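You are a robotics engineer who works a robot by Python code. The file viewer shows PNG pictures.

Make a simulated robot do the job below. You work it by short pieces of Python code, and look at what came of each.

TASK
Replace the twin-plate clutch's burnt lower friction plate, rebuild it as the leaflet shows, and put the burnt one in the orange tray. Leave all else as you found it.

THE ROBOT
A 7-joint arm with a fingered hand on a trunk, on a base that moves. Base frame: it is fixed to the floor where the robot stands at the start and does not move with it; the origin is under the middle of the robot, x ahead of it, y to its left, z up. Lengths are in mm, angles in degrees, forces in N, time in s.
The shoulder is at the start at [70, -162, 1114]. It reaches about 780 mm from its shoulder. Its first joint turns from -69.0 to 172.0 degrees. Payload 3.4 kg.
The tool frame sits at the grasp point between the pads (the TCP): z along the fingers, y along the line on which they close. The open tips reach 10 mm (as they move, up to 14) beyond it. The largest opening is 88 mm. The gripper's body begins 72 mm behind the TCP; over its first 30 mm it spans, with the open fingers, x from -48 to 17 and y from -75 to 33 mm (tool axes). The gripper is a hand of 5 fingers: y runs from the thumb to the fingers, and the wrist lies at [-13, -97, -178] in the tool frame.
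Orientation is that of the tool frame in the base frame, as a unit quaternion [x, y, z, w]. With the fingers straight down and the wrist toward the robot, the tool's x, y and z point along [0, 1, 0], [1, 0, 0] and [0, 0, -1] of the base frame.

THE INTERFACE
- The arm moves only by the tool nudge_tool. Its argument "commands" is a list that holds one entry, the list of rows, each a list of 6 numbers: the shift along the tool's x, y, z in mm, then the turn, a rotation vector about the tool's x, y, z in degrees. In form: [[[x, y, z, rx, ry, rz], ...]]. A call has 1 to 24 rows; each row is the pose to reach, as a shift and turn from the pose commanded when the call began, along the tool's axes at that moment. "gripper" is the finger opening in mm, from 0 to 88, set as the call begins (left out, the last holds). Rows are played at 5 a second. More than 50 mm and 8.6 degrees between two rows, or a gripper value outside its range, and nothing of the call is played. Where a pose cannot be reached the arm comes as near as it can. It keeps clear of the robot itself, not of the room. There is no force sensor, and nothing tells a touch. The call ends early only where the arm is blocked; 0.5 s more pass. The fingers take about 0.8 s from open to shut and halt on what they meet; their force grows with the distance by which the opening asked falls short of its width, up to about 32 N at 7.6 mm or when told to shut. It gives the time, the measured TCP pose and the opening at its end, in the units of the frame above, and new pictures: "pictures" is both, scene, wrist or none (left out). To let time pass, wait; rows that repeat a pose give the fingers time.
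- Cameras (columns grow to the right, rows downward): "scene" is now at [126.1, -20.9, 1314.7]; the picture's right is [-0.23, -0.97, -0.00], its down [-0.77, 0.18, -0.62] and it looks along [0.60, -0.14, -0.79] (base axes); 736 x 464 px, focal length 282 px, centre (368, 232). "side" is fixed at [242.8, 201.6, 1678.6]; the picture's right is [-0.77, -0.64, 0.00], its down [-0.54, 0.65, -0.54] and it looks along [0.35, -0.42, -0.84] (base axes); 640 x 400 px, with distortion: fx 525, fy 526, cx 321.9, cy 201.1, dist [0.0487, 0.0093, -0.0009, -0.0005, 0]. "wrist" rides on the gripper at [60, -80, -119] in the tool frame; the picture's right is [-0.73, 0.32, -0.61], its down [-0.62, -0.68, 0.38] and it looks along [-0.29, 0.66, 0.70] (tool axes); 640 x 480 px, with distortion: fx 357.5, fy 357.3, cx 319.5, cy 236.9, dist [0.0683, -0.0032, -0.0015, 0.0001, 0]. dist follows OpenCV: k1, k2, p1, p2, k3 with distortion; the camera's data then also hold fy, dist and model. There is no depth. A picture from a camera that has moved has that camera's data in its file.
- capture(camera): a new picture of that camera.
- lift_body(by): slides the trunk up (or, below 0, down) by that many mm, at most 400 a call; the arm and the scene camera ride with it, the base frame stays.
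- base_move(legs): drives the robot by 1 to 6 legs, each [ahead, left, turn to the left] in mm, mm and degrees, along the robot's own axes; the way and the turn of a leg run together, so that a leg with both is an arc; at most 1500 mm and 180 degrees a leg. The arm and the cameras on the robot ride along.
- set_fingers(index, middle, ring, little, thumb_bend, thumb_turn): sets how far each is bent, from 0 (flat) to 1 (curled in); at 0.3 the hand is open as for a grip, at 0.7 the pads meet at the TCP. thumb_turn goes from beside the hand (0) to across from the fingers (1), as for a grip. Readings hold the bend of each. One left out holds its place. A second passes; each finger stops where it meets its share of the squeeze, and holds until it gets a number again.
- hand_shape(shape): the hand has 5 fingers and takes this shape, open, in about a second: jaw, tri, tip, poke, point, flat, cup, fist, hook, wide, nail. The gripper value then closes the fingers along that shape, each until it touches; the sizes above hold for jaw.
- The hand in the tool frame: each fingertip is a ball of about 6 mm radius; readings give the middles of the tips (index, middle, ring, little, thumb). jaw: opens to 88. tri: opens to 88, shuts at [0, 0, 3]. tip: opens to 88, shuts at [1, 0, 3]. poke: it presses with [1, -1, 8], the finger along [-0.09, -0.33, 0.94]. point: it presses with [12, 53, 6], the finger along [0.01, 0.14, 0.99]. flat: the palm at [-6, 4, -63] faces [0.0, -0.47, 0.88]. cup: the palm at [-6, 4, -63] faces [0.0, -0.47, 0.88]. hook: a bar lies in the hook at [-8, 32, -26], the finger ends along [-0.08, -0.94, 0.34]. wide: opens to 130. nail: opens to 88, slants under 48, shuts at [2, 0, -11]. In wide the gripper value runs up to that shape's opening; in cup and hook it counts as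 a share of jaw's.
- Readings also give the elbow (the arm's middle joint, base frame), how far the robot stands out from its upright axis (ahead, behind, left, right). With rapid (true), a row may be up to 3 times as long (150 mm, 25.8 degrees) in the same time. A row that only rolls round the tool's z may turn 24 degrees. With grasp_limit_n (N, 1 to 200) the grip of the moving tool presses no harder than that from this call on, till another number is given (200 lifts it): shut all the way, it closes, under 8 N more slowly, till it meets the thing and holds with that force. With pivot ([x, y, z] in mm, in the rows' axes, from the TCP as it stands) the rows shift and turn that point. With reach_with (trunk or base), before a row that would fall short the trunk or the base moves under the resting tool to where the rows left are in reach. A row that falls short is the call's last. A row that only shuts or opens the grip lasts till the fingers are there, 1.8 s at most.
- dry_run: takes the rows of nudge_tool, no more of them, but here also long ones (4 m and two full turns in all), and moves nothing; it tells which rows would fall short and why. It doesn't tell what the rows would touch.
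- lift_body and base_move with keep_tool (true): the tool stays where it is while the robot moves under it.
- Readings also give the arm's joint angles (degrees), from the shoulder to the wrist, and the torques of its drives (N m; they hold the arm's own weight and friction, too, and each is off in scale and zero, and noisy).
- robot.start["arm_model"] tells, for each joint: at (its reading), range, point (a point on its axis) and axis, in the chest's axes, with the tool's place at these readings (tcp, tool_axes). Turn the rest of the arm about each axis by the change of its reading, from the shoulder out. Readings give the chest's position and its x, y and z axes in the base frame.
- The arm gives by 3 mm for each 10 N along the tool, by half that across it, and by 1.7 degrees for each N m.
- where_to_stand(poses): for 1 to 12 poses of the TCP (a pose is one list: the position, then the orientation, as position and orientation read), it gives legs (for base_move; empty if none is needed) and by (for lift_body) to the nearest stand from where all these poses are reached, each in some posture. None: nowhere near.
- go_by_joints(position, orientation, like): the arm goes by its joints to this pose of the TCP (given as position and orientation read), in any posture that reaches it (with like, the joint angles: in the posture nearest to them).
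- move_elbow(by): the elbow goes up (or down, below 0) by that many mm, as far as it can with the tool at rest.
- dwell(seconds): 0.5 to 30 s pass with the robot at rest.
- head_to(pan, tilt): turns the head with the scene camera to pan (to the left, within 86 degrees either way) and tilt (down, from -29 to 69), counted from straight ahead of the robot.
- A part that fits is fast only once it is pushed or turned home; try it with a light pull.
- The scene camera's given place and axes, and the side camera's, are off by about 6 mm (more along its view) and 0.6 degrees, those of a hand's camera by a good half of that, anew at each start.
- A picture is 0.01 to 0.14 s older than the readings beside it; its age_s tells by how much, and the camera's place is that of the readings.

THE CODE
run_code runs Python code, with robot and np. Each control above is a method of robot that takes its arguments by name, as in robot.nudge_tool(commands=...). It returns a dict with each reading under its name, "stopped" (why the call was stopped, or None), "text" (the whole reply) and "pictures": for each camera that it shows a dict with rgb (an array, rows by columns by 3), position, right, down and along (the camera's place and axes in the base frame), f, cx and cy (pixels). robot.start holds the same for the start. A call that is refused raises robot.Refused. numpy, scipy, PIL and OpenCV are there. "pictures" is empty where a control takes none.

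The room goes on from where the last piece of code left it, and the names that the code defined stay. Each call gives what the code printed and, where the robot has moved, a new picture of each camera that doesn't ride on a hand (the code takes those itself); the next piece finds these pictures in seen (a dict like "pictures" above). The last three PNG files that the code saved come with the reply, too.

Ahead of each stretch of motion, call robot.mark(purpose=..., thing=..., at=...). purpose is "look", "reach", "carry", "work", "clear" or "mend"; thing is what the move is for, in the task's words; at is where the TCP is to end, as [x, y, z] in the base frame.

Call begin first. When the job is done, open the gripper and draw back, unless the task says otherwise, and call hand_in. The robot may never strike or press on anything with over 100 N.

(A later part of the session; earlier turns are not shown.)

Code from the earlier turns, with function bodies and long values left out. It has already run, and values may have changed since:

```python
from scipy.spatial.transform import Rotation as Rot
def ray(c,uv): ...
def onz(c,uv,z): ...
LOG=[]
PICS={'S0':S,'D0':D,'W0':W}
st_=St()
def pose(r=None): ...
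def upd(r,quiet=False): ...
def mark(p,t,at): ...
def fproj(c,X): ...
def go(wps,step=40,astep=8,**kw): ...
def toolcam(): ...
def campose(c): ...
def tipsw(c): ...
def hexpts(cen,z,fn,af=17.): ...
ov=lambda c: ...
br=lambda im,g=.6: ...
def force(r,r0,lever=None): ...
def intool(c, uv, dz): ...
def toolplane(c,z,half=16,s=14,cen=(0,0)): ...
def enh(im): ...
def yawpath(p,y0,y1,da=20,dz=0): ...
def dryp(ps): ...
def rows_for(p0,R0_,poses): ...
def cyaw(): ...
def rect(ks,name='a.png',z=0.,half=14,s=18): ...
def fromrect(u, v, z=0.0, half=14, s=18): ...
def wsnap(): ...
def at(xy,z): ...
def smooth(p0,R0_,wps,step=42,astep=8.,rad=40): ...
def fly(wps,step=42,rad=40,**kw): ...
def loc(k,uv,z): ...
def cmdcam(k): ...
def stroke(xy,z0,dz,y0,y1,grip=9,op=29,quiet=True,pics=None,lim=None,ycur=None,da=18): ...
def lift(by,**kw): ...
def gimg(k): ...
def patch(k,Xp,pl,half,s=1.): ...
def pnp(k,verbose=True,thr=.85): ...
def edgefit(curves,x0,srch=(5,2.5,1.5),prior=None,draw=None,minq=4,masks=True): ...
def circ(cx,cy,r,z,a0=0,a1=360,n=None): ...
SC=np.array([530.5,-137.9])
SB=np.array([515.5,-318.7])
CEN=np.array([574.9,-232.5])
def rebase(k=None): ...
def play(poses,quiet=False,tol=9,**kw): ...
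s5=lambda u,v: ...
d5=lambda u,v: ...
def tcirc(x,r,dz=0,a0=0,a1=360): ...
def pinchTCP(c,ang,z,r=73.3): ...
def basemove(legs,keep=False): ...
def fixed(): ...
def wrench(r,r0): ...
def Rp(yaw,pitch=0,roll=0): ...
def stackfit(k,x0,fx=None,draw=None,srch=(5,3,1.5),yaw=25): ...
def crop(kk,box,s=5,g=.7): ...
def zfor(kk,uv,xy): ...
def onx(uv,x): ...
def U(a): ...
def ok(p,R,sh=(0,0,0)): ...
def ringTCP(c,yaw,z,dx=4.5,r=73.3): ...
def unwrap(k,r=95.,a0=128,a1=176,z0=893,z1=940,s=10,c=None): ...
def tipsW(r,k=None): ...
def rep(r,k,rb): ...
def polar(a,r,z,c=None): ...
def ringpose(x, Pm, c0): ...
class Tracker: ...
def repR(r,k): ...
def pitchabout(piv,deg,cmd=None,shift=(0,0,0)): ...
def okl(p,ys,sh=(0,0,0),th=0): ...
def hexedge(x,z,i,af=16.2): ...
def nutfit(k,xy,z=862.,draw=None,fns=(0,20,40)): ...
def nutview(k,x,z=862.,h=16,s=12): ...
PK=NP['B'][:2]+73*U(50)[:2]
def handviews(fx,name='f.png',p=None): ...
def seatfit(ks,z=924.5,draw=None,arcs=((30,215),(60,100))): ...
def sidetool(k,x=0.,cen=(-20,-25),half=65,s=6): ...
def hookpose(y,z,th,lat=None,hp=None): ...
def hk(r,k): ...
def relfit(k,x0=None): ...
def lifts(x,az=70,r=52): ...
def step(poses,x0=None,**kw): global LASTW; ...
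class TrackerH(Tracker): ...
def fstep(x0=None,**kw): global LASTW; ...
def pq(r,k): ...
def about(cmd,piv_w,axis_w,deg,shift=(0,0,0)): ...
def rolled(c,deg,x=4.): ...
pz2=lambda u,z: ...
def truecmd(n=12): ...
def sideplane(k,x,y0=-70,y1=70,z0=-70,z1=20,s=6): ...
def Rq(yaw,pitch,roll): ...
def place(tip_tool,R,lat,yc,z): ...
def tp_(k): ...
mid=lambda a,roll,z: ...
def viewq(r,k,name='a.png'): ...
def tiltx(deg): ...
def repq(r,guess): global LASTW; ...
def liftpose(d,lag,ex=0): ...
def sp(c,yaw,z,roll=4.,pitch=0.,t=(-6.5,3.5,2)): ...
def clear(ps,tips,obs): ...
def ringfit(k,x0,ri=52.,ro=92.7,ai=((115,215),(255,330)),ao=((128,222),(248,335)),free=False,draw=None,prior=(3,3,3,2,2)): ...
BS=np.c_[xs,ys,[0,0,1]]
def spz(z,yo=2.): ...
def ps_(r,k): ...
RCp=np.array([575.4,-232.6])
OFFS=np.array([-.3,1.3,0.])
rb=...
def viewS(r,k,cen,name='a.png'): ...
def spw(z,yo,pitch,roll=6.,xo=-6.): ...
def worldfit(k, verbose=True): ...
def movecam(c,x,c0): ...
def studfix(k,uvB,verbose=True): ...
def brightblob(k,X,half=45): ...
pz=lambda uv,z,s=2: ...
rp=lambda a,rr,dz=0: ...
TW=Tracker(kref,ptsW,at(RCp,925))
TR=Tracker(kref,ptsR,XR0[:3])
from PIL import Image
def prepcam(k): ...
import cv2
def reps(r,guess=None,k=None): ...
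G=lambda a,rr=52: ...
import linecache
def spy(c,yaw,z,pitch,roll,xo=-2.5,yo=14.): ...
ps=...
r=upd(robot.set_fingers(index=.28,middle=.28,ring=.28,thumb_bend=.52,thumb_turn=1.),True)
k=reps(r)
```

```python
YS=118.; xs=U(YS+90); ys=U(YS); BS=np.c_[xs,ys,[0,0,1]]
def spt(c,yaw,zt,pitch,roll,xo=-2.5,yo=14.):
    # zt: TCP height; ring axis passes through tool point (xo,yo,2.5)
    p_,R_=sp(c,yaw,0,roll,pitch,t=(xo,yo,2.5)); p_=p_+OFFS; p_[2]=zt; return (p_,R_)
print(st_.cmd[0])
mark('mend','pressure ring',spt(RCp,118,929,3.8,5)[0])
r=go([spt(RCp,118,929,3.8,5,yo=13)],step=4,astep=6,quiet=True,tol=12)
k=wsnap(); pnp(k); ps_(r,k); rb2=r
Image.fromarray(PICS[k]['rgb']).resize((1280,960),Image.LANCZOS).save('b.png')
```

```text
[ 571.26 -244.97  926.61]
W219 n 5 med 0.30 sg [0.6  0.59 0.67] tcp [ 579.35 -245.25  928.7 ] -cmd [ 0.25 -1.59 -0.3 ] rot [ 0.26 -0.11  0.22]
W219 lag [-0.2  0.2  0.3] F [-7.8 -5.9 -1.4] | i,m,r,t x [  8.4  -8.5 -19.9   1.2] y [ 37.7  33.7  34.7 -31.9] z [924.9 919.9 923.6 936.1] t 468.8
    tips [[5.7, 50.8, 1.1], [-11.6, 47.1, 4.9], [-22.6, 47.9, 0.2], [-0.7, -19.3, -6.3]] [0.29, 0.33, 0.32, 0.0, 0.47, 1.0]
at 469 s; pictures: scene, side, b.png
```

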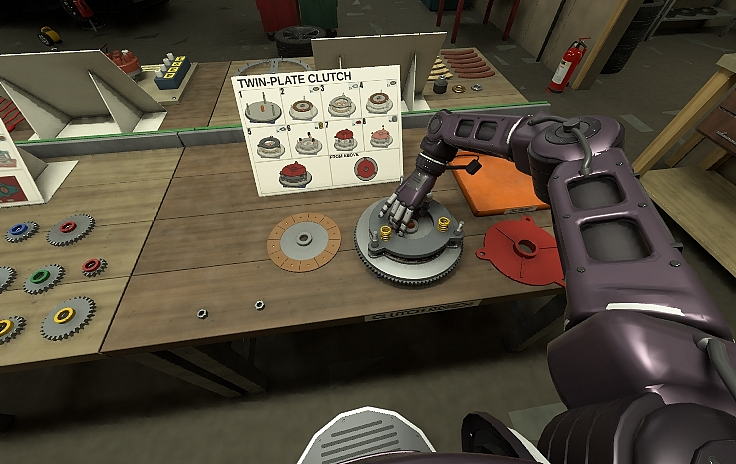

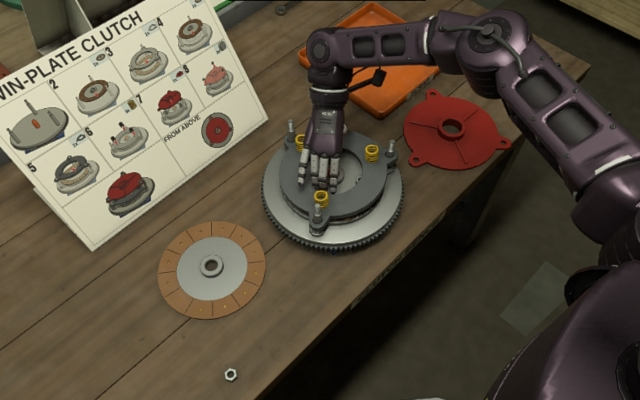

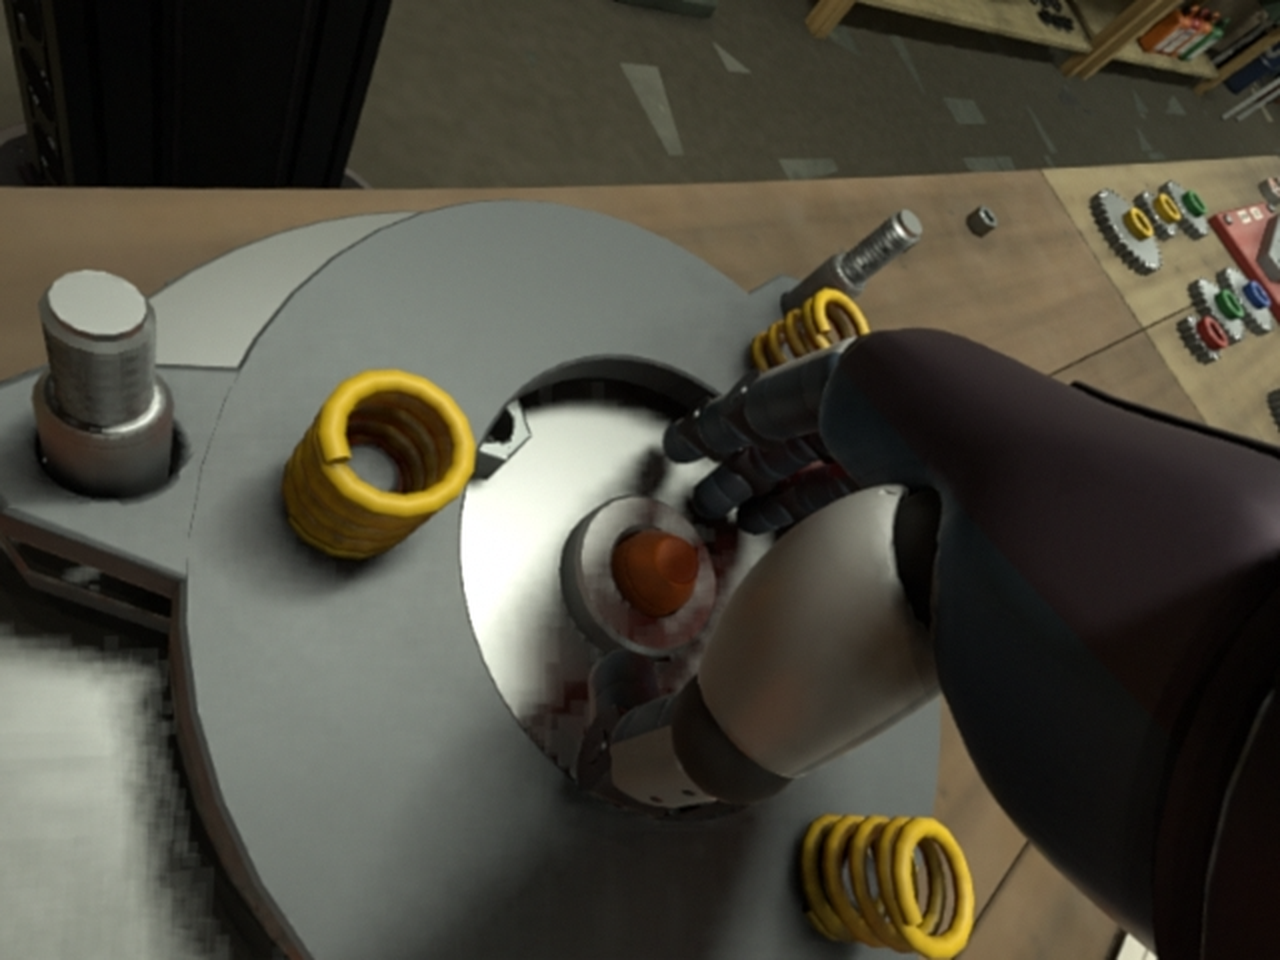

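```python
r=upd(robot.set_fingers(index=.22,middle=.22,ring=.22),True); k=wsnap(); pnp(k,False); ps_(r,k); rb=r
r=go([spt(RCp,118,922,3.8,5,yo=13)],step=3.5,quiet=True,tol=12)
k=wsnap(); pnp(k); ps_(r,k)
Image.fromarray(PICS[k]['rgb']).resize((1280,960),Image.LANCZOS).save('b.png')
```

```text
W220 lag [-1.9  4.8  1.7] F [-10.8   1.6  -0.5] | i,m,r,t x [  8.7  -5.5 -20.5   4. ] y [ 41.8  44.   41.3 -35.7] z [925.  921.4 924.5 934.7] t 470.1
    tips [[4.9, 59.3, -1.5], [-9.5, 61.8, 0.7], [-24.2, 59.0, -3.5], [0.3, -18.6, -6.1]] [0.22, 0.21, 0.23, 0.0, 0.44, 1.0]
W221 pnp: only 2
W221 lag [-1.1  4.9 -2. ] F [ 1.   2.5 -5.3] | i,m,r,t x [  8.   -6.2 -20.    3.3] y [ 41.6  44.   42.7 -36. ] z [922.8 919.3 922.1 931.1] t 471.1
    tips [[4.9, 59.3, -1.5], [-9.5, 61.8, 0.7], [-23.1, 60.5, -3.1], [0.3, -18.6, -6.1]] [0.22, 0.22, 0.22, 0.0, 0.49, 1.0]
at 471 s; pictures: scene, side, b.png
```

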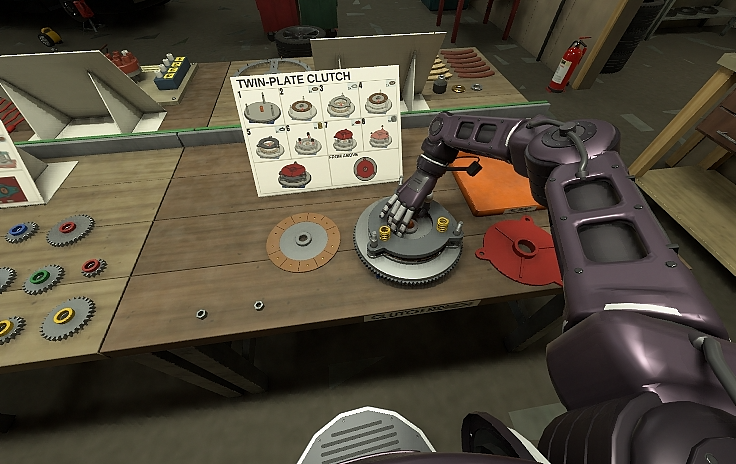

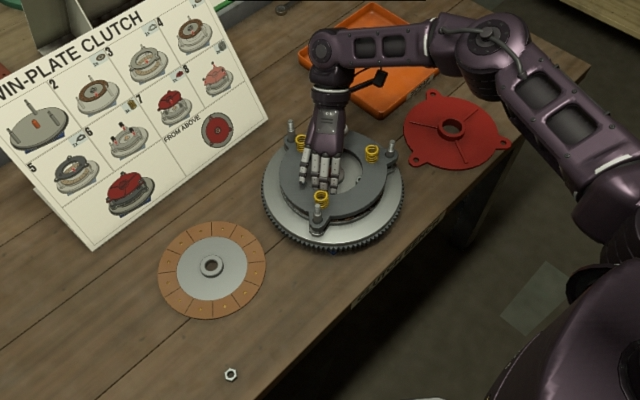

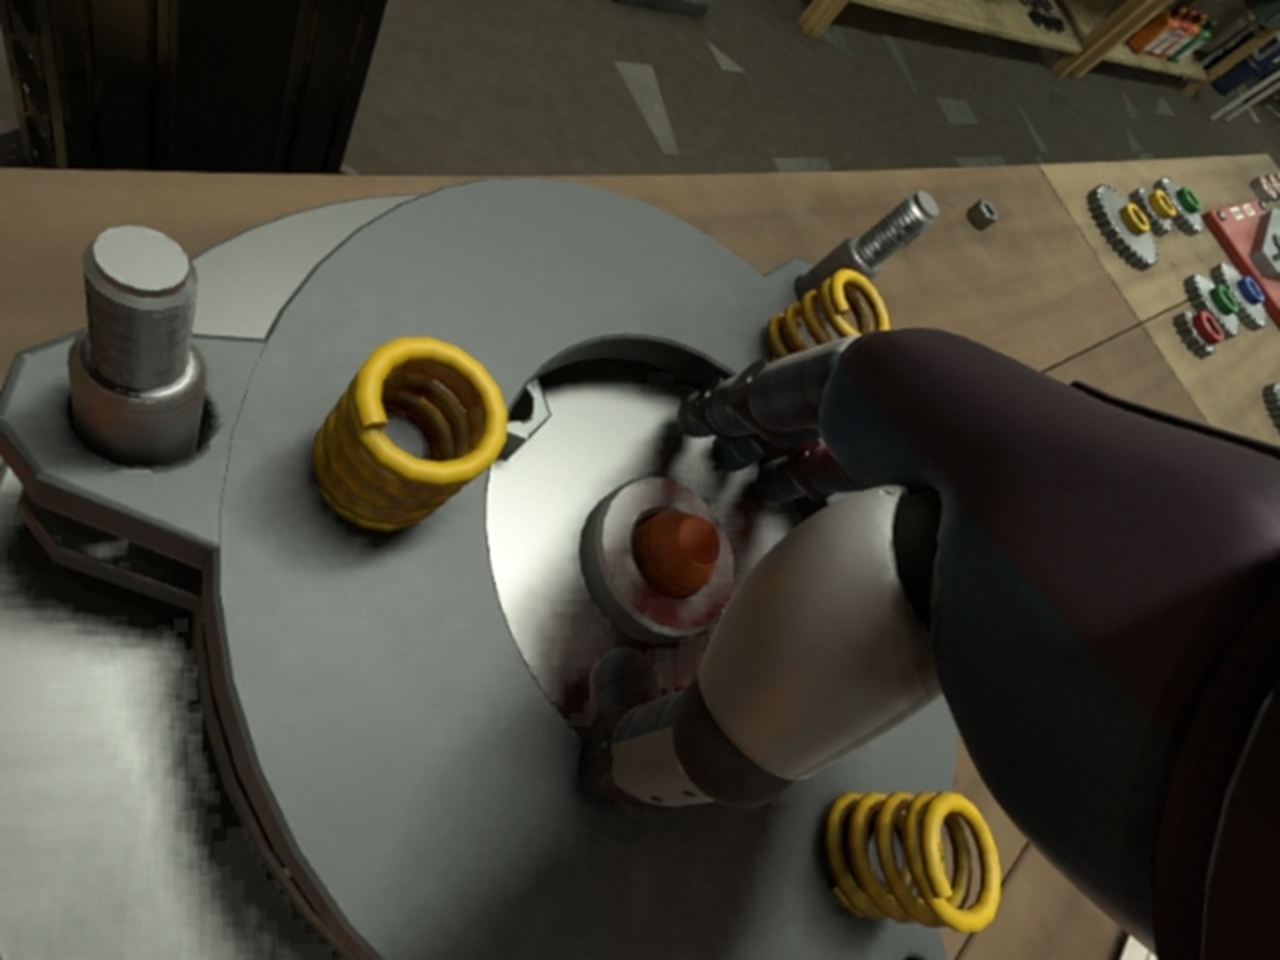

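```python
def wfix(k,hubz=920.3,draw=None,x0=np.zeros(6),hub=(20,330),verbose=True):
    c=PICS[k]; c0=campose(c)[0]; mv=lambda x,P:ringpose(x,P,c0)
    az=np.degrees(np.arctan2(*(c['position'][:2]-CEN[:2])[::-1]))
    cur=[(k,lambda x:mv(x,circ(SB[0],SB[1],4.3,975.5,0,345,24))),(k,lambda x:mv(x,circ(SC[0],SC[1],4.3,975.5,0,330,12)))]
    if hubz: cur+=[(k,lambda x:mv(x,circ(CEN[0],CEN[1],19.8,hubz,az+110,az+250,20))),(k,lambda x:mv(x,circ(CEN[0],CEN[1],19.8,hubz-8,az-70,az+20,14)))]
    best=None
    for d in [(0,0,0),(2,0,0),(-2,0,0),(0,2,0),(0,-2,0),(0,0,2),(0,0,-2)]:
        try: x,info=edgefit(cur,np.r_[d,0,0,0].astype(float)+x0,srch=(7,4,2,1.2),prior=[3,3,3,.15,.15,.15],masks=False)
        except Exception as e: continue
        sc=sum(int(t.split(':')[0])*np.exp(-float(t.split(':')[1])/.4) for t in info.split() if ':' in t)
        if best is None or sc>best[0]: best=(sc,x,info)
    sc,x,info=best
    if draw: edgefit(cur,x,srch=(1.2,),prior=[.01]*6,masks=False,draw=(draw,1100))
    movecam(c,x,c0); p,R=campose(c)
    if verbose: print(k,'wfix',np.round(x,2),info,'tcp-reading',np.round(p-c['tp'],1),'tcp-cmd',np.round(p-c['cmd'][0],1))
    return x
for kk in ['W219','W220','W221']:
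    wfix(kk,draw='a.png' if kk=='W221' else None)
    print(ringfit(kk,[575.6,-232,931.,-1.3,4.3],ro=95,ai=((135,225),(255,320)),ao=((135,222),(248,310)),prior=(3,3,3,2,2),draw=('b.png',1100)))
ps_(st_.r,'W221')
```

```text
W219 wfix [-0.41  1.47 -0.73  0.04 -0.09  0.05] 13:0.29 10:0.22 13:0.50 14:0.17 tcp-reading [ 1.3 -2.3  0.4] tcp-cmd [ 0.7 -3.1  0.4]
(array([ 574.77, -231.41,  929.21,   -2.25,    4.67]), '16:0.66 5:0.15 16:0.41 5:0.52')
W220 wfix [-1.02  0.34  0.32  0.02 -0.25  0.02] 13:0.16 9:0.20 14:0.53 13:0.17 tcp-reading [ 0.8 -1.6 -0.3] tcp-cmd [ 1.8 -6.8 -2.1]
(array([ 574.72, -230.69,  928.79,   -2.03,    4.89]), '14:0.60 5:0.11 15:0.43 5:0.38')
W221 wfix [-0.7   1.55 -0.5   0.3  -0.    0.1 ] 14:0.28 9:0.08 16:0.51 14:0.21 tcp-reading [ 1.3 -1.7  0.9] tcp-cmd [ 2.3 -7.7  2.5]
(array([ 575.33, -231.49,  929.14,   -2.53,    5.66]), '11:0.31 4:0.19 15:0.50 7:0.30')
W221 lag [-1.2  6.6 -2.5] F [ 1.   2.5 -5.3] | i,m,r,t x [  8.   -6.1 -20.    3.4] y [ 39.9  42.2  41.  -37.6] z [923.  919.5 922.2 931.7] t 471.1
    tips [[4.9, 59.3, -1.5], [-9.5, 61.8, 0.7], [-23.1, 60.5, -3.1], [0.3, -18.6, -6.1]] [0.22, 0.22, 0.22, 0.0, 0.49, 1.0]
at 471 s; pictures: a.png, b.png
```

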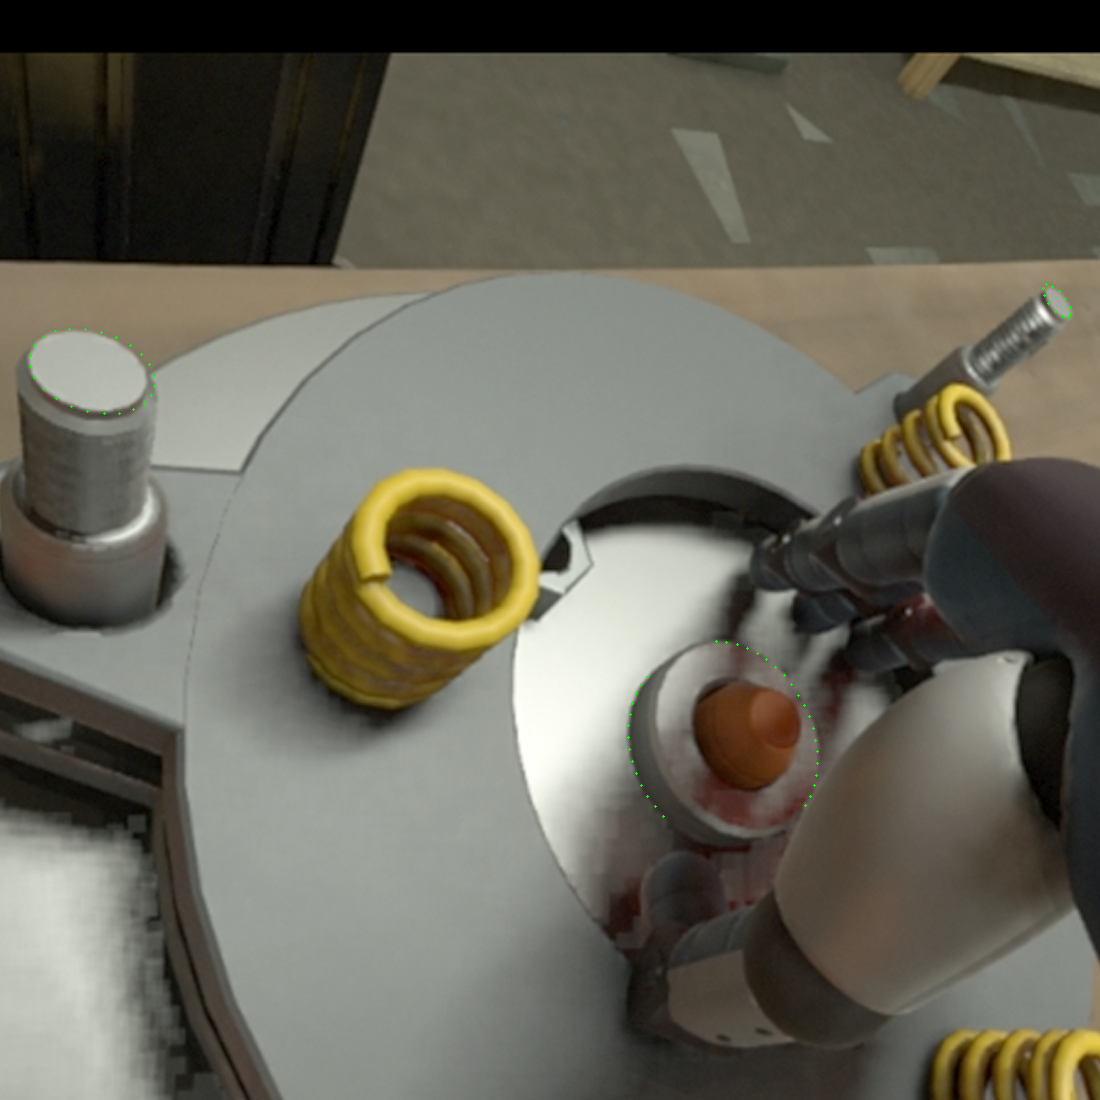

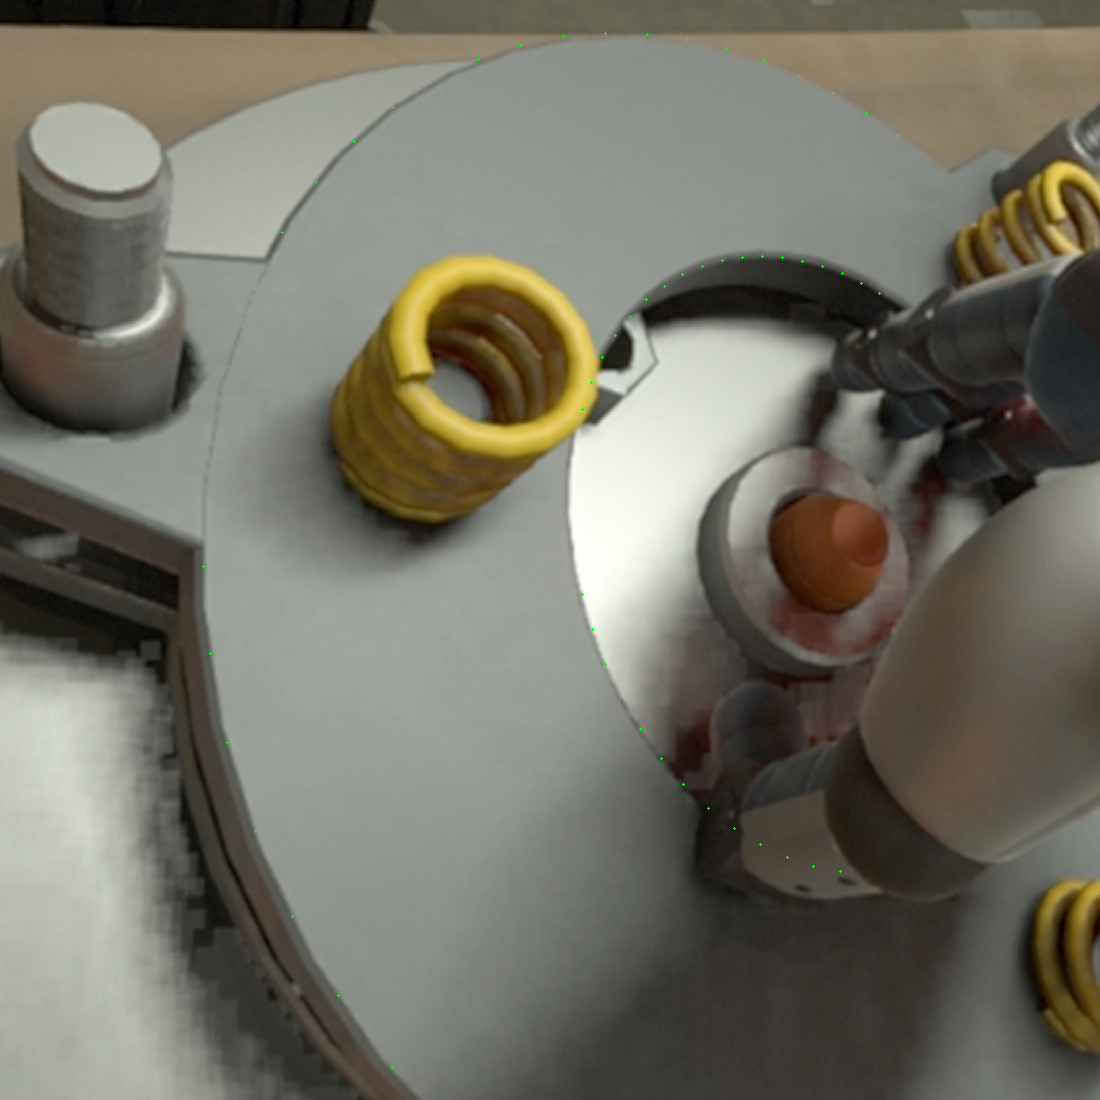

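```python
print(st_.cmd[0]); tc=truecmd(); print(tc)
for L in LOG[-6:]:
    p,R=pose(L); print(round(L['time'],1),p,np.round(L['joint angles'],1),np.round(L['joint torques'],2),L.get('chest'),L.get('elbow'))
print(st_.r['text'])
```

```text
[ 579.1  -243.66  922.  ]
(array([ 578.92, -243.83,  922.04]), array([[-0.88, -0.48, -0.05],
       [-0.47,  0.88, -0.1 ],
       [ 0.09, -0.06, -0.99]]), np.float64(0.39295672876155086))
464.9 [ 570.4 -247.7  929.5] [  83.6   45.7 -105.6   65.   132.3  -71.9  -88.9] [18.78 -2.46  6.29  0.62  2.87 -0.3  -0.21] None [368.1, -385.7, 1200.3]
466.1 [ 570.4 -247.5  926.2] [  81.9   44.8 -104.2   61.8  133.5  -73.1  -91. ] [10.48 -3.34  1.84  0.74  1.35  0.46 -0.38] None [372.0, -378.3, 1191.9]
467.3 [ 572.  -244.9  926.5] [  81.7   44.4 -104.    61.2  133.8  -73.8  -92.1] [ 9.94  0.57  0.27 -0.53  0.42 -0.17 -0.02] None [372.5, -379.2, 1191.3]
468.8 [ 578.5 -244.4  929. ] [  89.6   35.4 -120.    54.1  140.4  -80.4 -111.1] [10.77 -0.92  0.3  -1.37  0.38 -0.24  0.04] None [403.7, -341.1, 1209.5]
470.1 [ 580.1 -248.8  927.2] [  89.6   35.4 -120.1   54.1  140.   -80.2 -110.8] [10.8  -4.83  1.87  1.06  2.18 -0.62 -0.09] None [401.9, -341.7, 1209.7]
471.1 [ 580.1 -249.7  923.6] [  88.5   35.1 -119.4   52.4  140.4  -80.8 -112.1] [ 8.49 -5.02  1.21  1.45  1.81  0.18 -0.02] None [400.6, -340.5, 1207.8]
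time: 471.1
position: [580.1, -249.7, 923.6]
orientation: [-0.24, 0.97, -0.035, -0.033]
finger_gap: 63.7
shape: fingers
bend: [0.22, 0.22, 0.22, 0.0, 0.49, 1.0]
fingertips: [[4.9, 59.3, -1.5], [-9.5, 61.8, 0.7], [-23.1, 60.5, -3.1], [-45.8, 63.8, -31.3], [0.3, -18.6, -6.1]]
joint angles: [88.5, 35.1, -119.4, 52.4, 140.4, -80.8, -112.1]
joint torques: [8.49, -5.02, 1.21, 1.45, 1.81, 0.18, -0.02]
elbow: [400.6, -340.5, 1207.8]
joints allow a turn about the tool's z of: [70.0, 0.0]
trunk travel left (down, up): [-713.0, 227.0]
robot x, y, heading: [61.3, -21.6, -0.2]
stands out: [624.0, 261.0, 261.0, 395.0]
chest position: [67.2, -27.3, 1226.3]
chest axes: [[1.0, 0.0002, -0.0008], [-0.0002, 1.0, 0.0042], [0.0008, -0.0042, 1.0]]
head pan, tilt: [-13.2, 52.0]
at 471 s; pictures: scene, side
```

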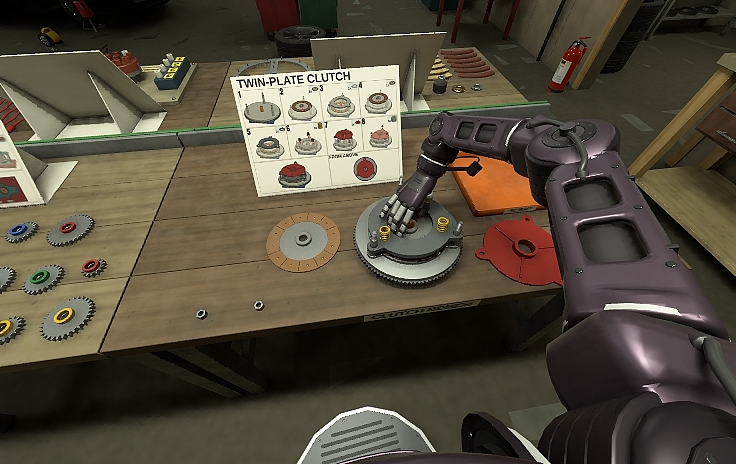

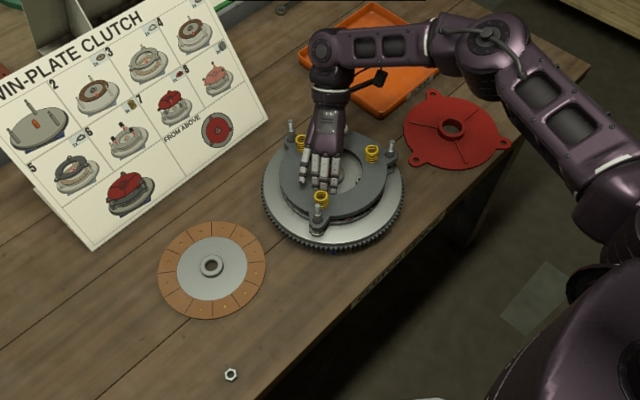

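```python
rb=LOG[-3]
mark('work','pressure ring',st_.cmd[0])
r=upd(robot.set_fingers(thumb_bend=0.,thumb_turn=1.),True); k=wsnap(); wfix(k); ps_(r,k)
r=upd(robot.set_fingers(index=0.,middle=0.,ring=0.,thumb_bend=0.,thumb_turn=1.),True); k=wsnap(); wfix(k); ps_(r,k)
XR0,info=ringfit(k,[575.6,-232,930.,-1.8,4.3],ro=95,ai=((135,225),(255,300)),ao=((135,222),(248,300)),prior=(3,3,3,2,2),draw=('b.png',1100)); print(XR0,info)
fx=viewS(r,k,at(RCp,925))
```

```text
W222 wfix [-1.15  1.87 -0.5   0.19  0.08 -0.02] 12:0.35 10:0.25 9:0.61 12:0.16 tcp-reading [ 2.2 -2.8  0.7] tcp-cmd [ 1.1 -2.5  5.2]
W222 lag [ 0.1  1.5 -5.2] F [ 5.6  6.  -5.5] | i,m,r,t x [  8.1  -6.  -21.4   9. ] y [ 44.   43.2  39.5 -45.9] z [926.6 920.3 922.1 925.5] t 472.4
    tips [[5.4, 58.3, -2.4], [-9.1, 57.7, 2.8], [-24.3, 53.6, 0.0], [6.9, -31.4, 4.1]] [0.21, 0.24, 0.27, 0.0, 0.37, 0.89]
W223 wfix [-1.34  1.84 -1.34  0.15 -0.03  0.09] 15:0.29 10:0.20 13:0.45 14:0.18 tcp-reading [ 1.7 -1.5  0.5] tcp-cmd [ 1.9 -8.2  1.4]
W223 lag [-1.8  6.8 -1.4] F [-3.7 10.  -3.5] | i,m,r,t x [  9.   -2.7 -22.4  -4.2] y [ 44.4  45.2  38.9 -47.4] z [926.2 918.6 922.2 920.3] t 473.8
    tips [[6.8, 63.6, -5.7], [-5.5, 65.1, 0.8], [-25.0, 59.1, -4.2], [-9.3, -27.5, 3.8]] [0.19, 0.19, 0.23, 0.0, 0.32, 0.99]
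[ 575.45 -231.54  929.09   -3.01    6.07] 12:0.34 4:0.23 13:0.45 7:0.21
at 474 s; pictures: scene, side, b.png, a.png
```

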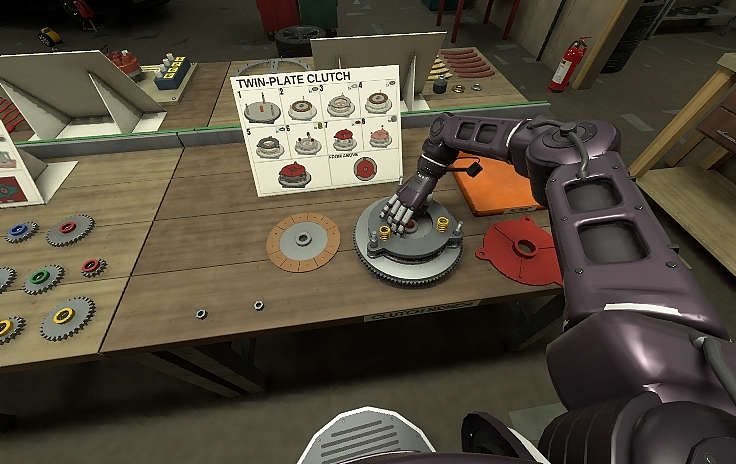

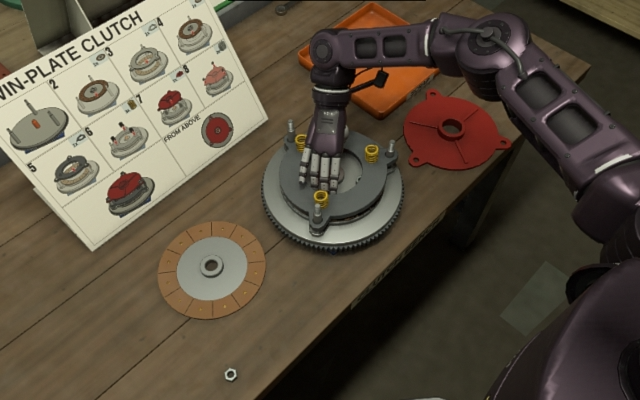

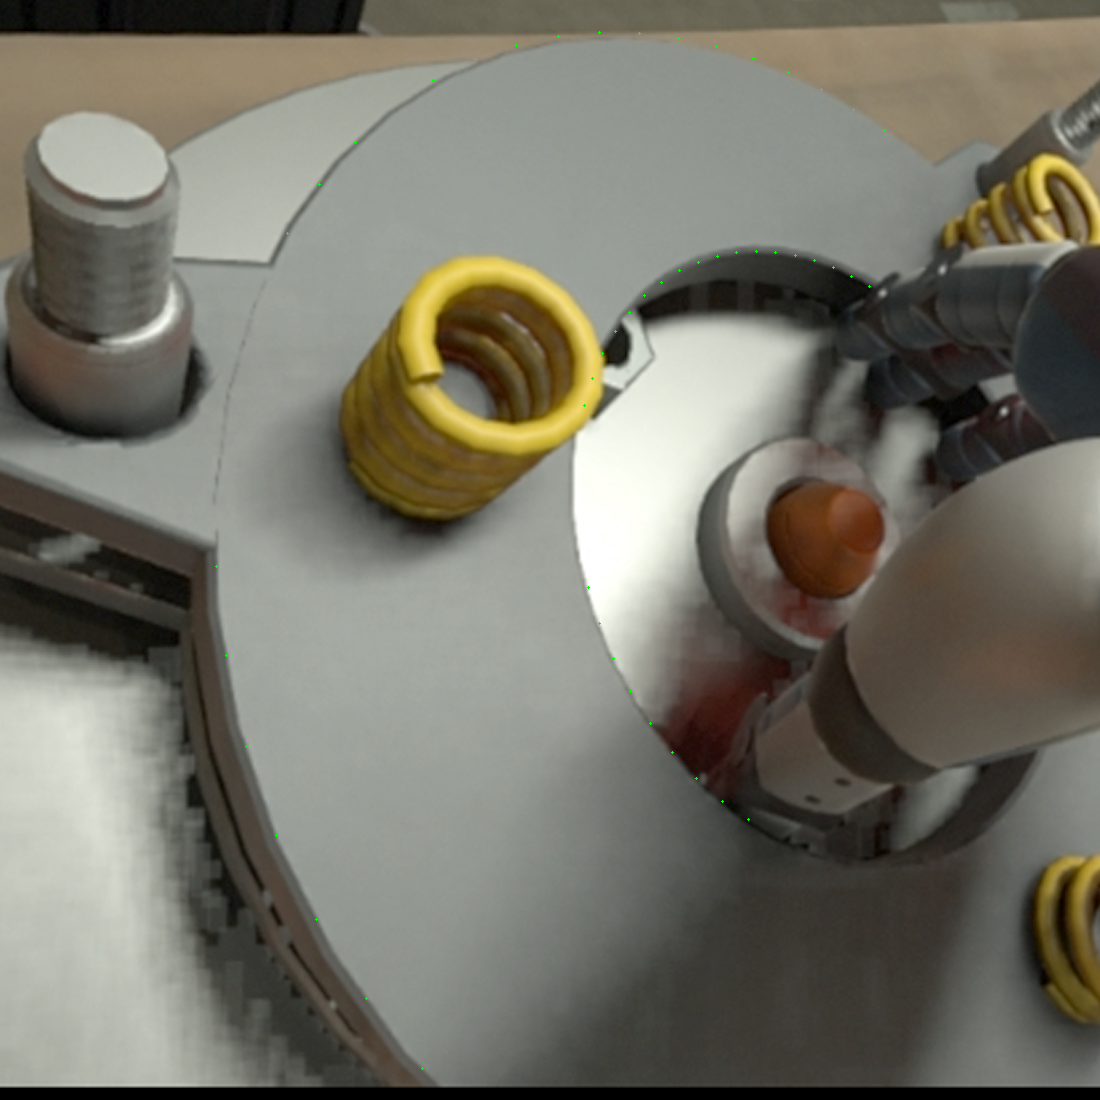

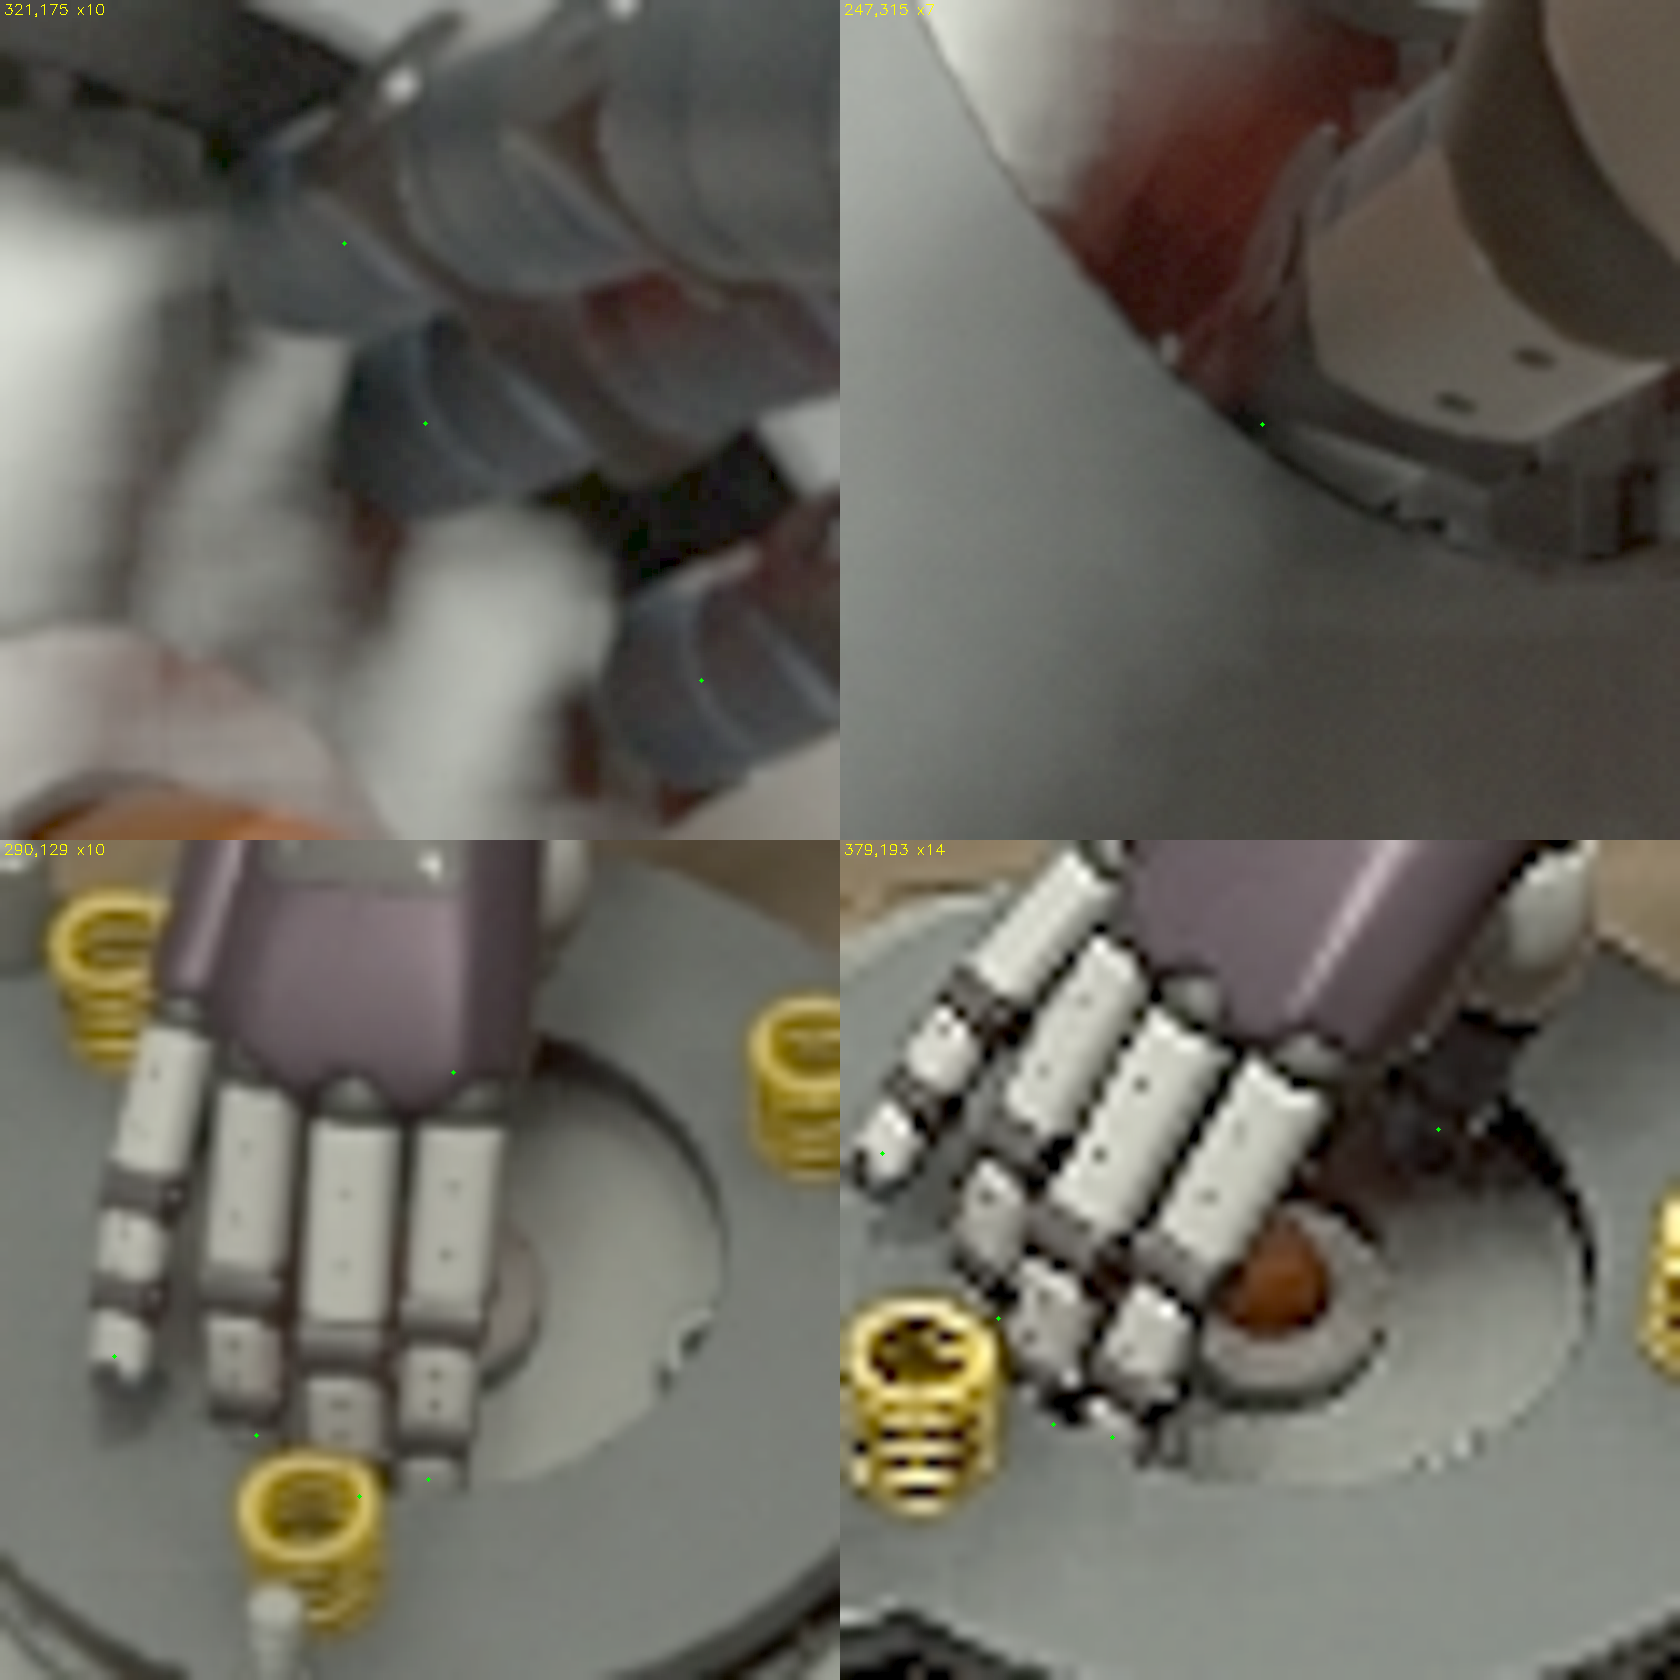

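```python
k='W223'; c=PICS[k]
for g in [np.array([.3,.04,-.7,1.86,1.07,.3]),np.zeros(6)]: print(TR.fit(k,g))
TR.fit(k,np.array([.3,.04,-.7,1.86,1.07,.3]))
im=br(cv2.resize(c['rgb'],None,fx=2,fy=2,interpolation=cv2.INTER_CUBIC),.7).copy()
for u in fproj(c,ringpose(TR.x,TR.P,TR.c0)): cv2.circle(im,(int(u[0]*2+.5),int(u[1]*2+.5)),3,(0,255,0),-1)
for u in fproj(c,TW.P): cv2.circle(im,(int(u[0]*2+.5),int(u[1]*2+.5)),3,(255,0,0),-1)
Image.fromarray(im).save('a.png')
print(TW.fit(k,np.zeros(6)))
```

```text
(array([ 0.25, -1.75, -1.21,  0.89,  1.34,  0.7 ]), 0.232)
(array([ 0.25, -1.75, -1.21,  0.89,  1.34,  0.7 ]), 0.232)
(array([-0.47,  1.34, -2.64,  0.06,  0.58,  0.19]), 0.354)
at 474 s; pictures: a.png
```

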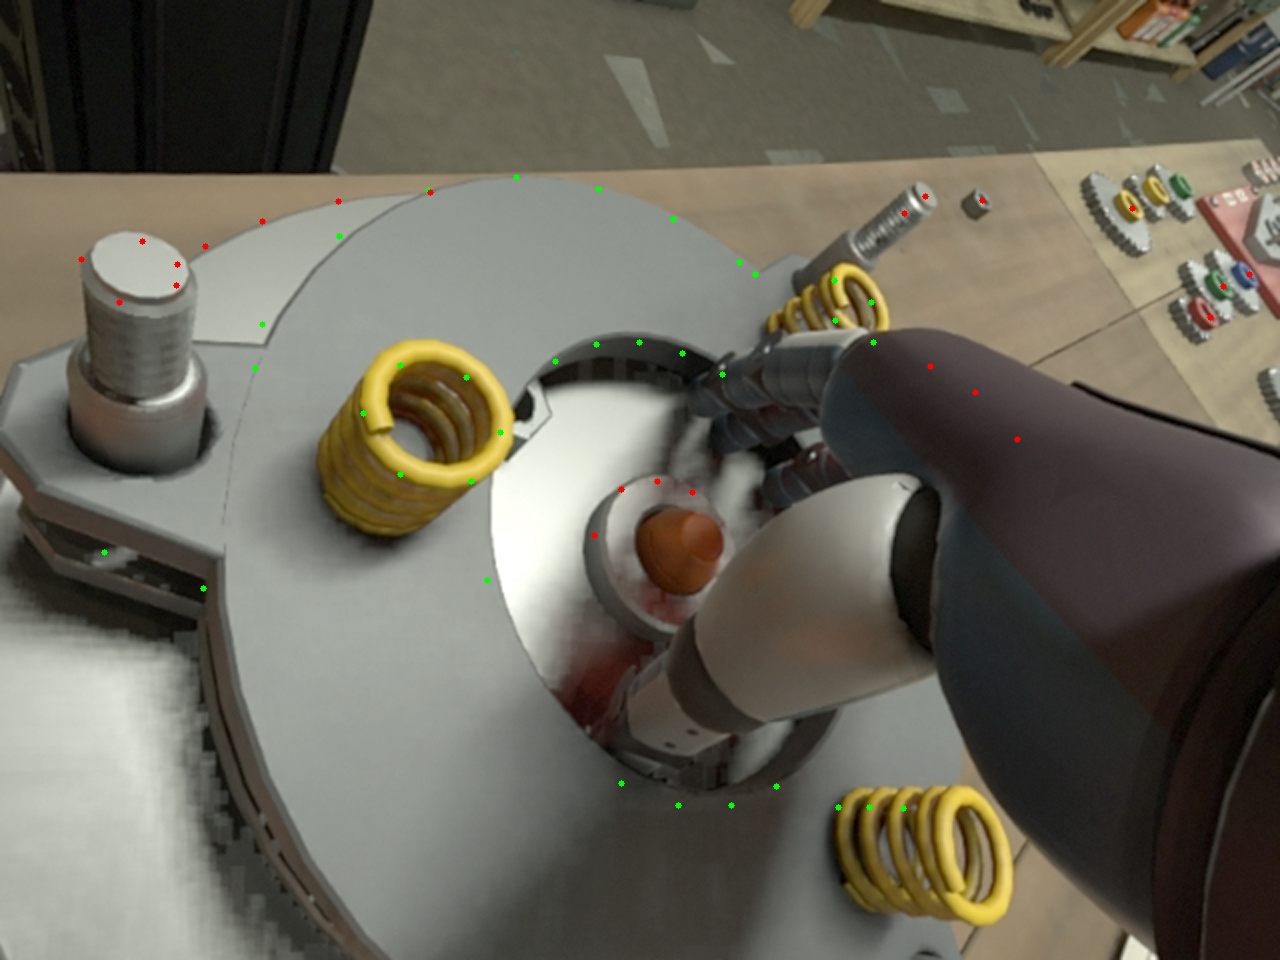

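```python
kref='W223'; c=PICS[kref]
XR0,info=ringfit(kref,[575.4,-231.6,931.3,-1.75,4.3],ro=95,ai=((135,195),(222,350)),ao=((135,222),(248,300)),prior=(3,3,1,.15,.15),draw=('b.png',1100)); print(XR0,info)
Rr0=Rot.from_rotvec(np.radians([XR0[3],XR0[4],0])).as_matrix(); rp=lambda a,rr,dz=0:XR0[:3]+Rr0@np.array([rr*np.cos(np.radians(a)),rr*np.sin(np.radians(a)),dz])
pz=lambda uv,z,s=2:onz(c,np.array(uv,float)/s,z)
def onring(uv,dz=0,s=2):
    v=ray(c,np.array([uv],float)/s)[0]; n=Rr0[:,2]; t=((XR0[:3]+n*dz-c['position'])@n)/(v@n); return c['position']+v*t
ptsW=[pz(u,975.5) for u in [(125,233),(92,258),(150,297),(188,272),(922,195)]]+[pz(u,862) for u in [(980,200)]]+[pz(u,920.5) for u in [(610,520),(640,485),(680,478),(612,580)]]+[pz(u,858) for u in [(1130,205),(1155,190),(1180,185),(1205,312),(1222,285),(1245,273)]]+[pz(u,850) for u in [(1040,155),(270,176),(700,170),(1100,330)]]+[pz(u,896) for u in [(230,235),(300,210)]]+[pz(u,0) for u in [(625,62),(790,162),(945,100),(705,45)]]+[pz(u,930) for u in [(700,530),(665,545)]]
ptsR=[onring(u) for u in [(768,272),(700,228),(600,186),(520,178),(430,192),(320,265),(268,342),(195,342),(20,365),(222,553),(120,520),(5,440),(222,650),(250,770),(300,870),(560,352),(620,332),(680,342),(492,530),(515,630),(570,712),(790,760),(820,733),(790,257)]]+[onring(u,28) for u in [(425,342),(372,385),(378,428),(440,485),(510,430),(480,362),(845,267),(882,300),(965,790),(1008,860),(975,918)]]+[onring(u,14) for u in [(900,790),(895,912),(800,305)]]
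TW=Tracker(kref,ptsW,at(RCp,925)); TR=Tracker(kref,ptsR,XR0[:3]); LASTW=[np.zeros(6)]; LASTR=[np.zeros(6)]
cref=dict(position=c['position'].copy(),right=c['right'].copy(),down=c['down'].copy(),along=c['along'].copy())
k=reps(st_.r)
```

```text
[ 574.75 -230.74  930.25   -2.01    4.12] 9:0.25 8:0.24 16:0.21 6:0.16
W224 lag [-2.2  4.6 -0.1] F [-3.7 10.  -3.5] | i,m,r,t x [  9.4  -2.3 -22.1  -3.9] y [ 46.6  47.5  41.3 -45.2] z [925.  917.4 921.  919. ] t 473.8
    tips [[6.8, 63.6, -5.7], [-5.5, 65.1, 0.8], [-25.0, 59.1, -4.2], [-9.3, -27.5, 3.8]] [0.19, 0.19, 0.23, 0.0, 0.32, 0.99]
    world [ 0.33  0.31 -0.81  0.09 -0.08 -0.02] 0.014 ring [ 0. -0.  0. -0. -0. -0.] 0.013 gap fingers 6.1 thumb 5.9 +x 10.1 -x 1.8 low edge -1.3 | tips: above bottom [ 5.9 -0.8  4.4  1.2] rho [45.6 45.6 45.3 47.4]
at 474 s; pictures: b.png
```

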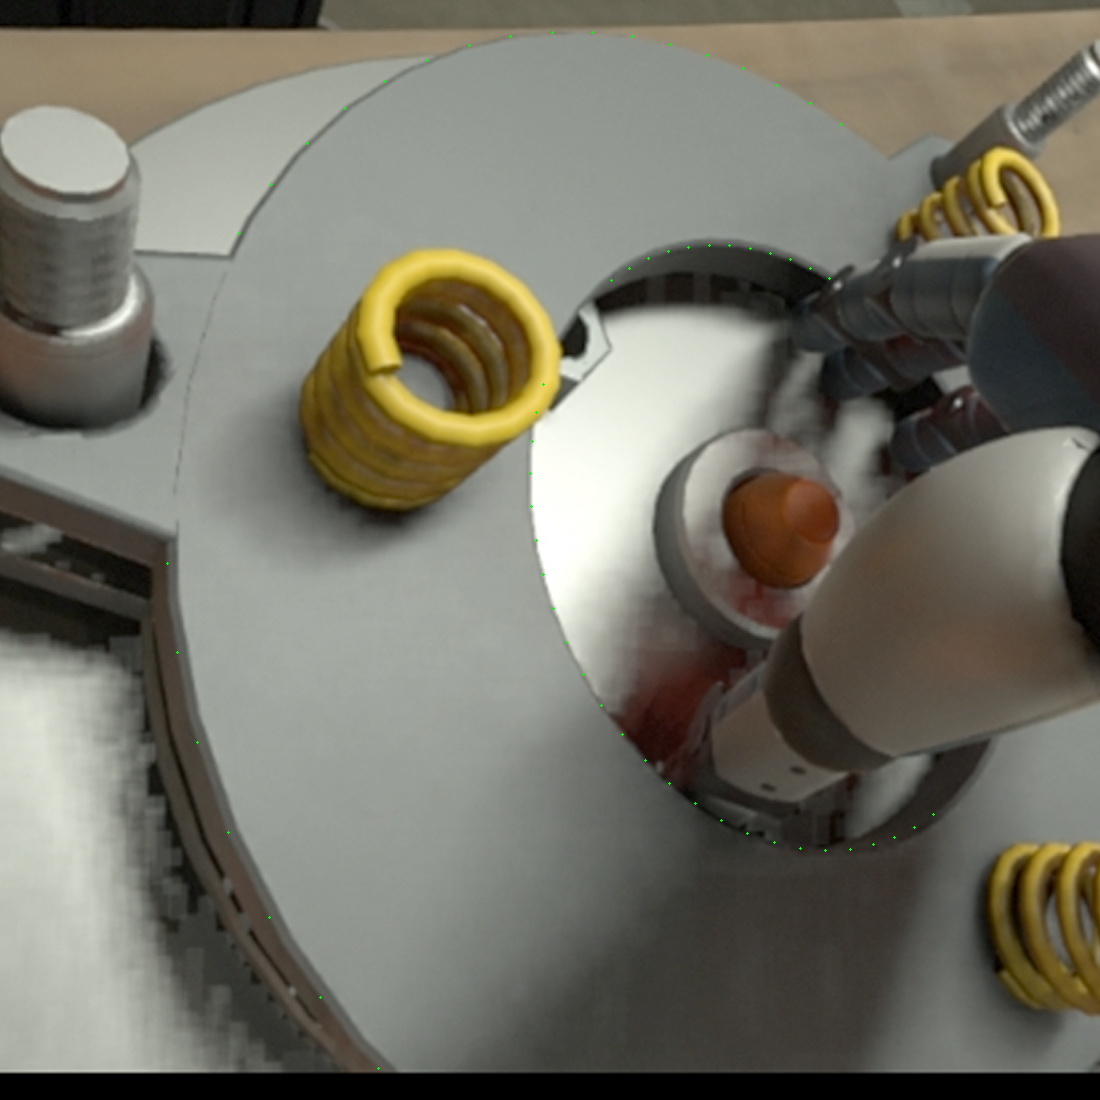

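```python
for kk in ['W223','W224']: print(kk,campose(PICS[kk])[0],PICS[kk]['tp'],PICS[kk]['position'])
```

```text
W223 [ 579.63 -249.99  922.07] [ 579.3 -250.3  922.9] [ 566.39 -341.31 1052.17]
W224 [ 579.64 -249.99  922.07] [ 579.3 -250.3  922.9] [ 566.39 -341.31 1052.17]
at 474 s; pictures: none, as the robot has not moved
```

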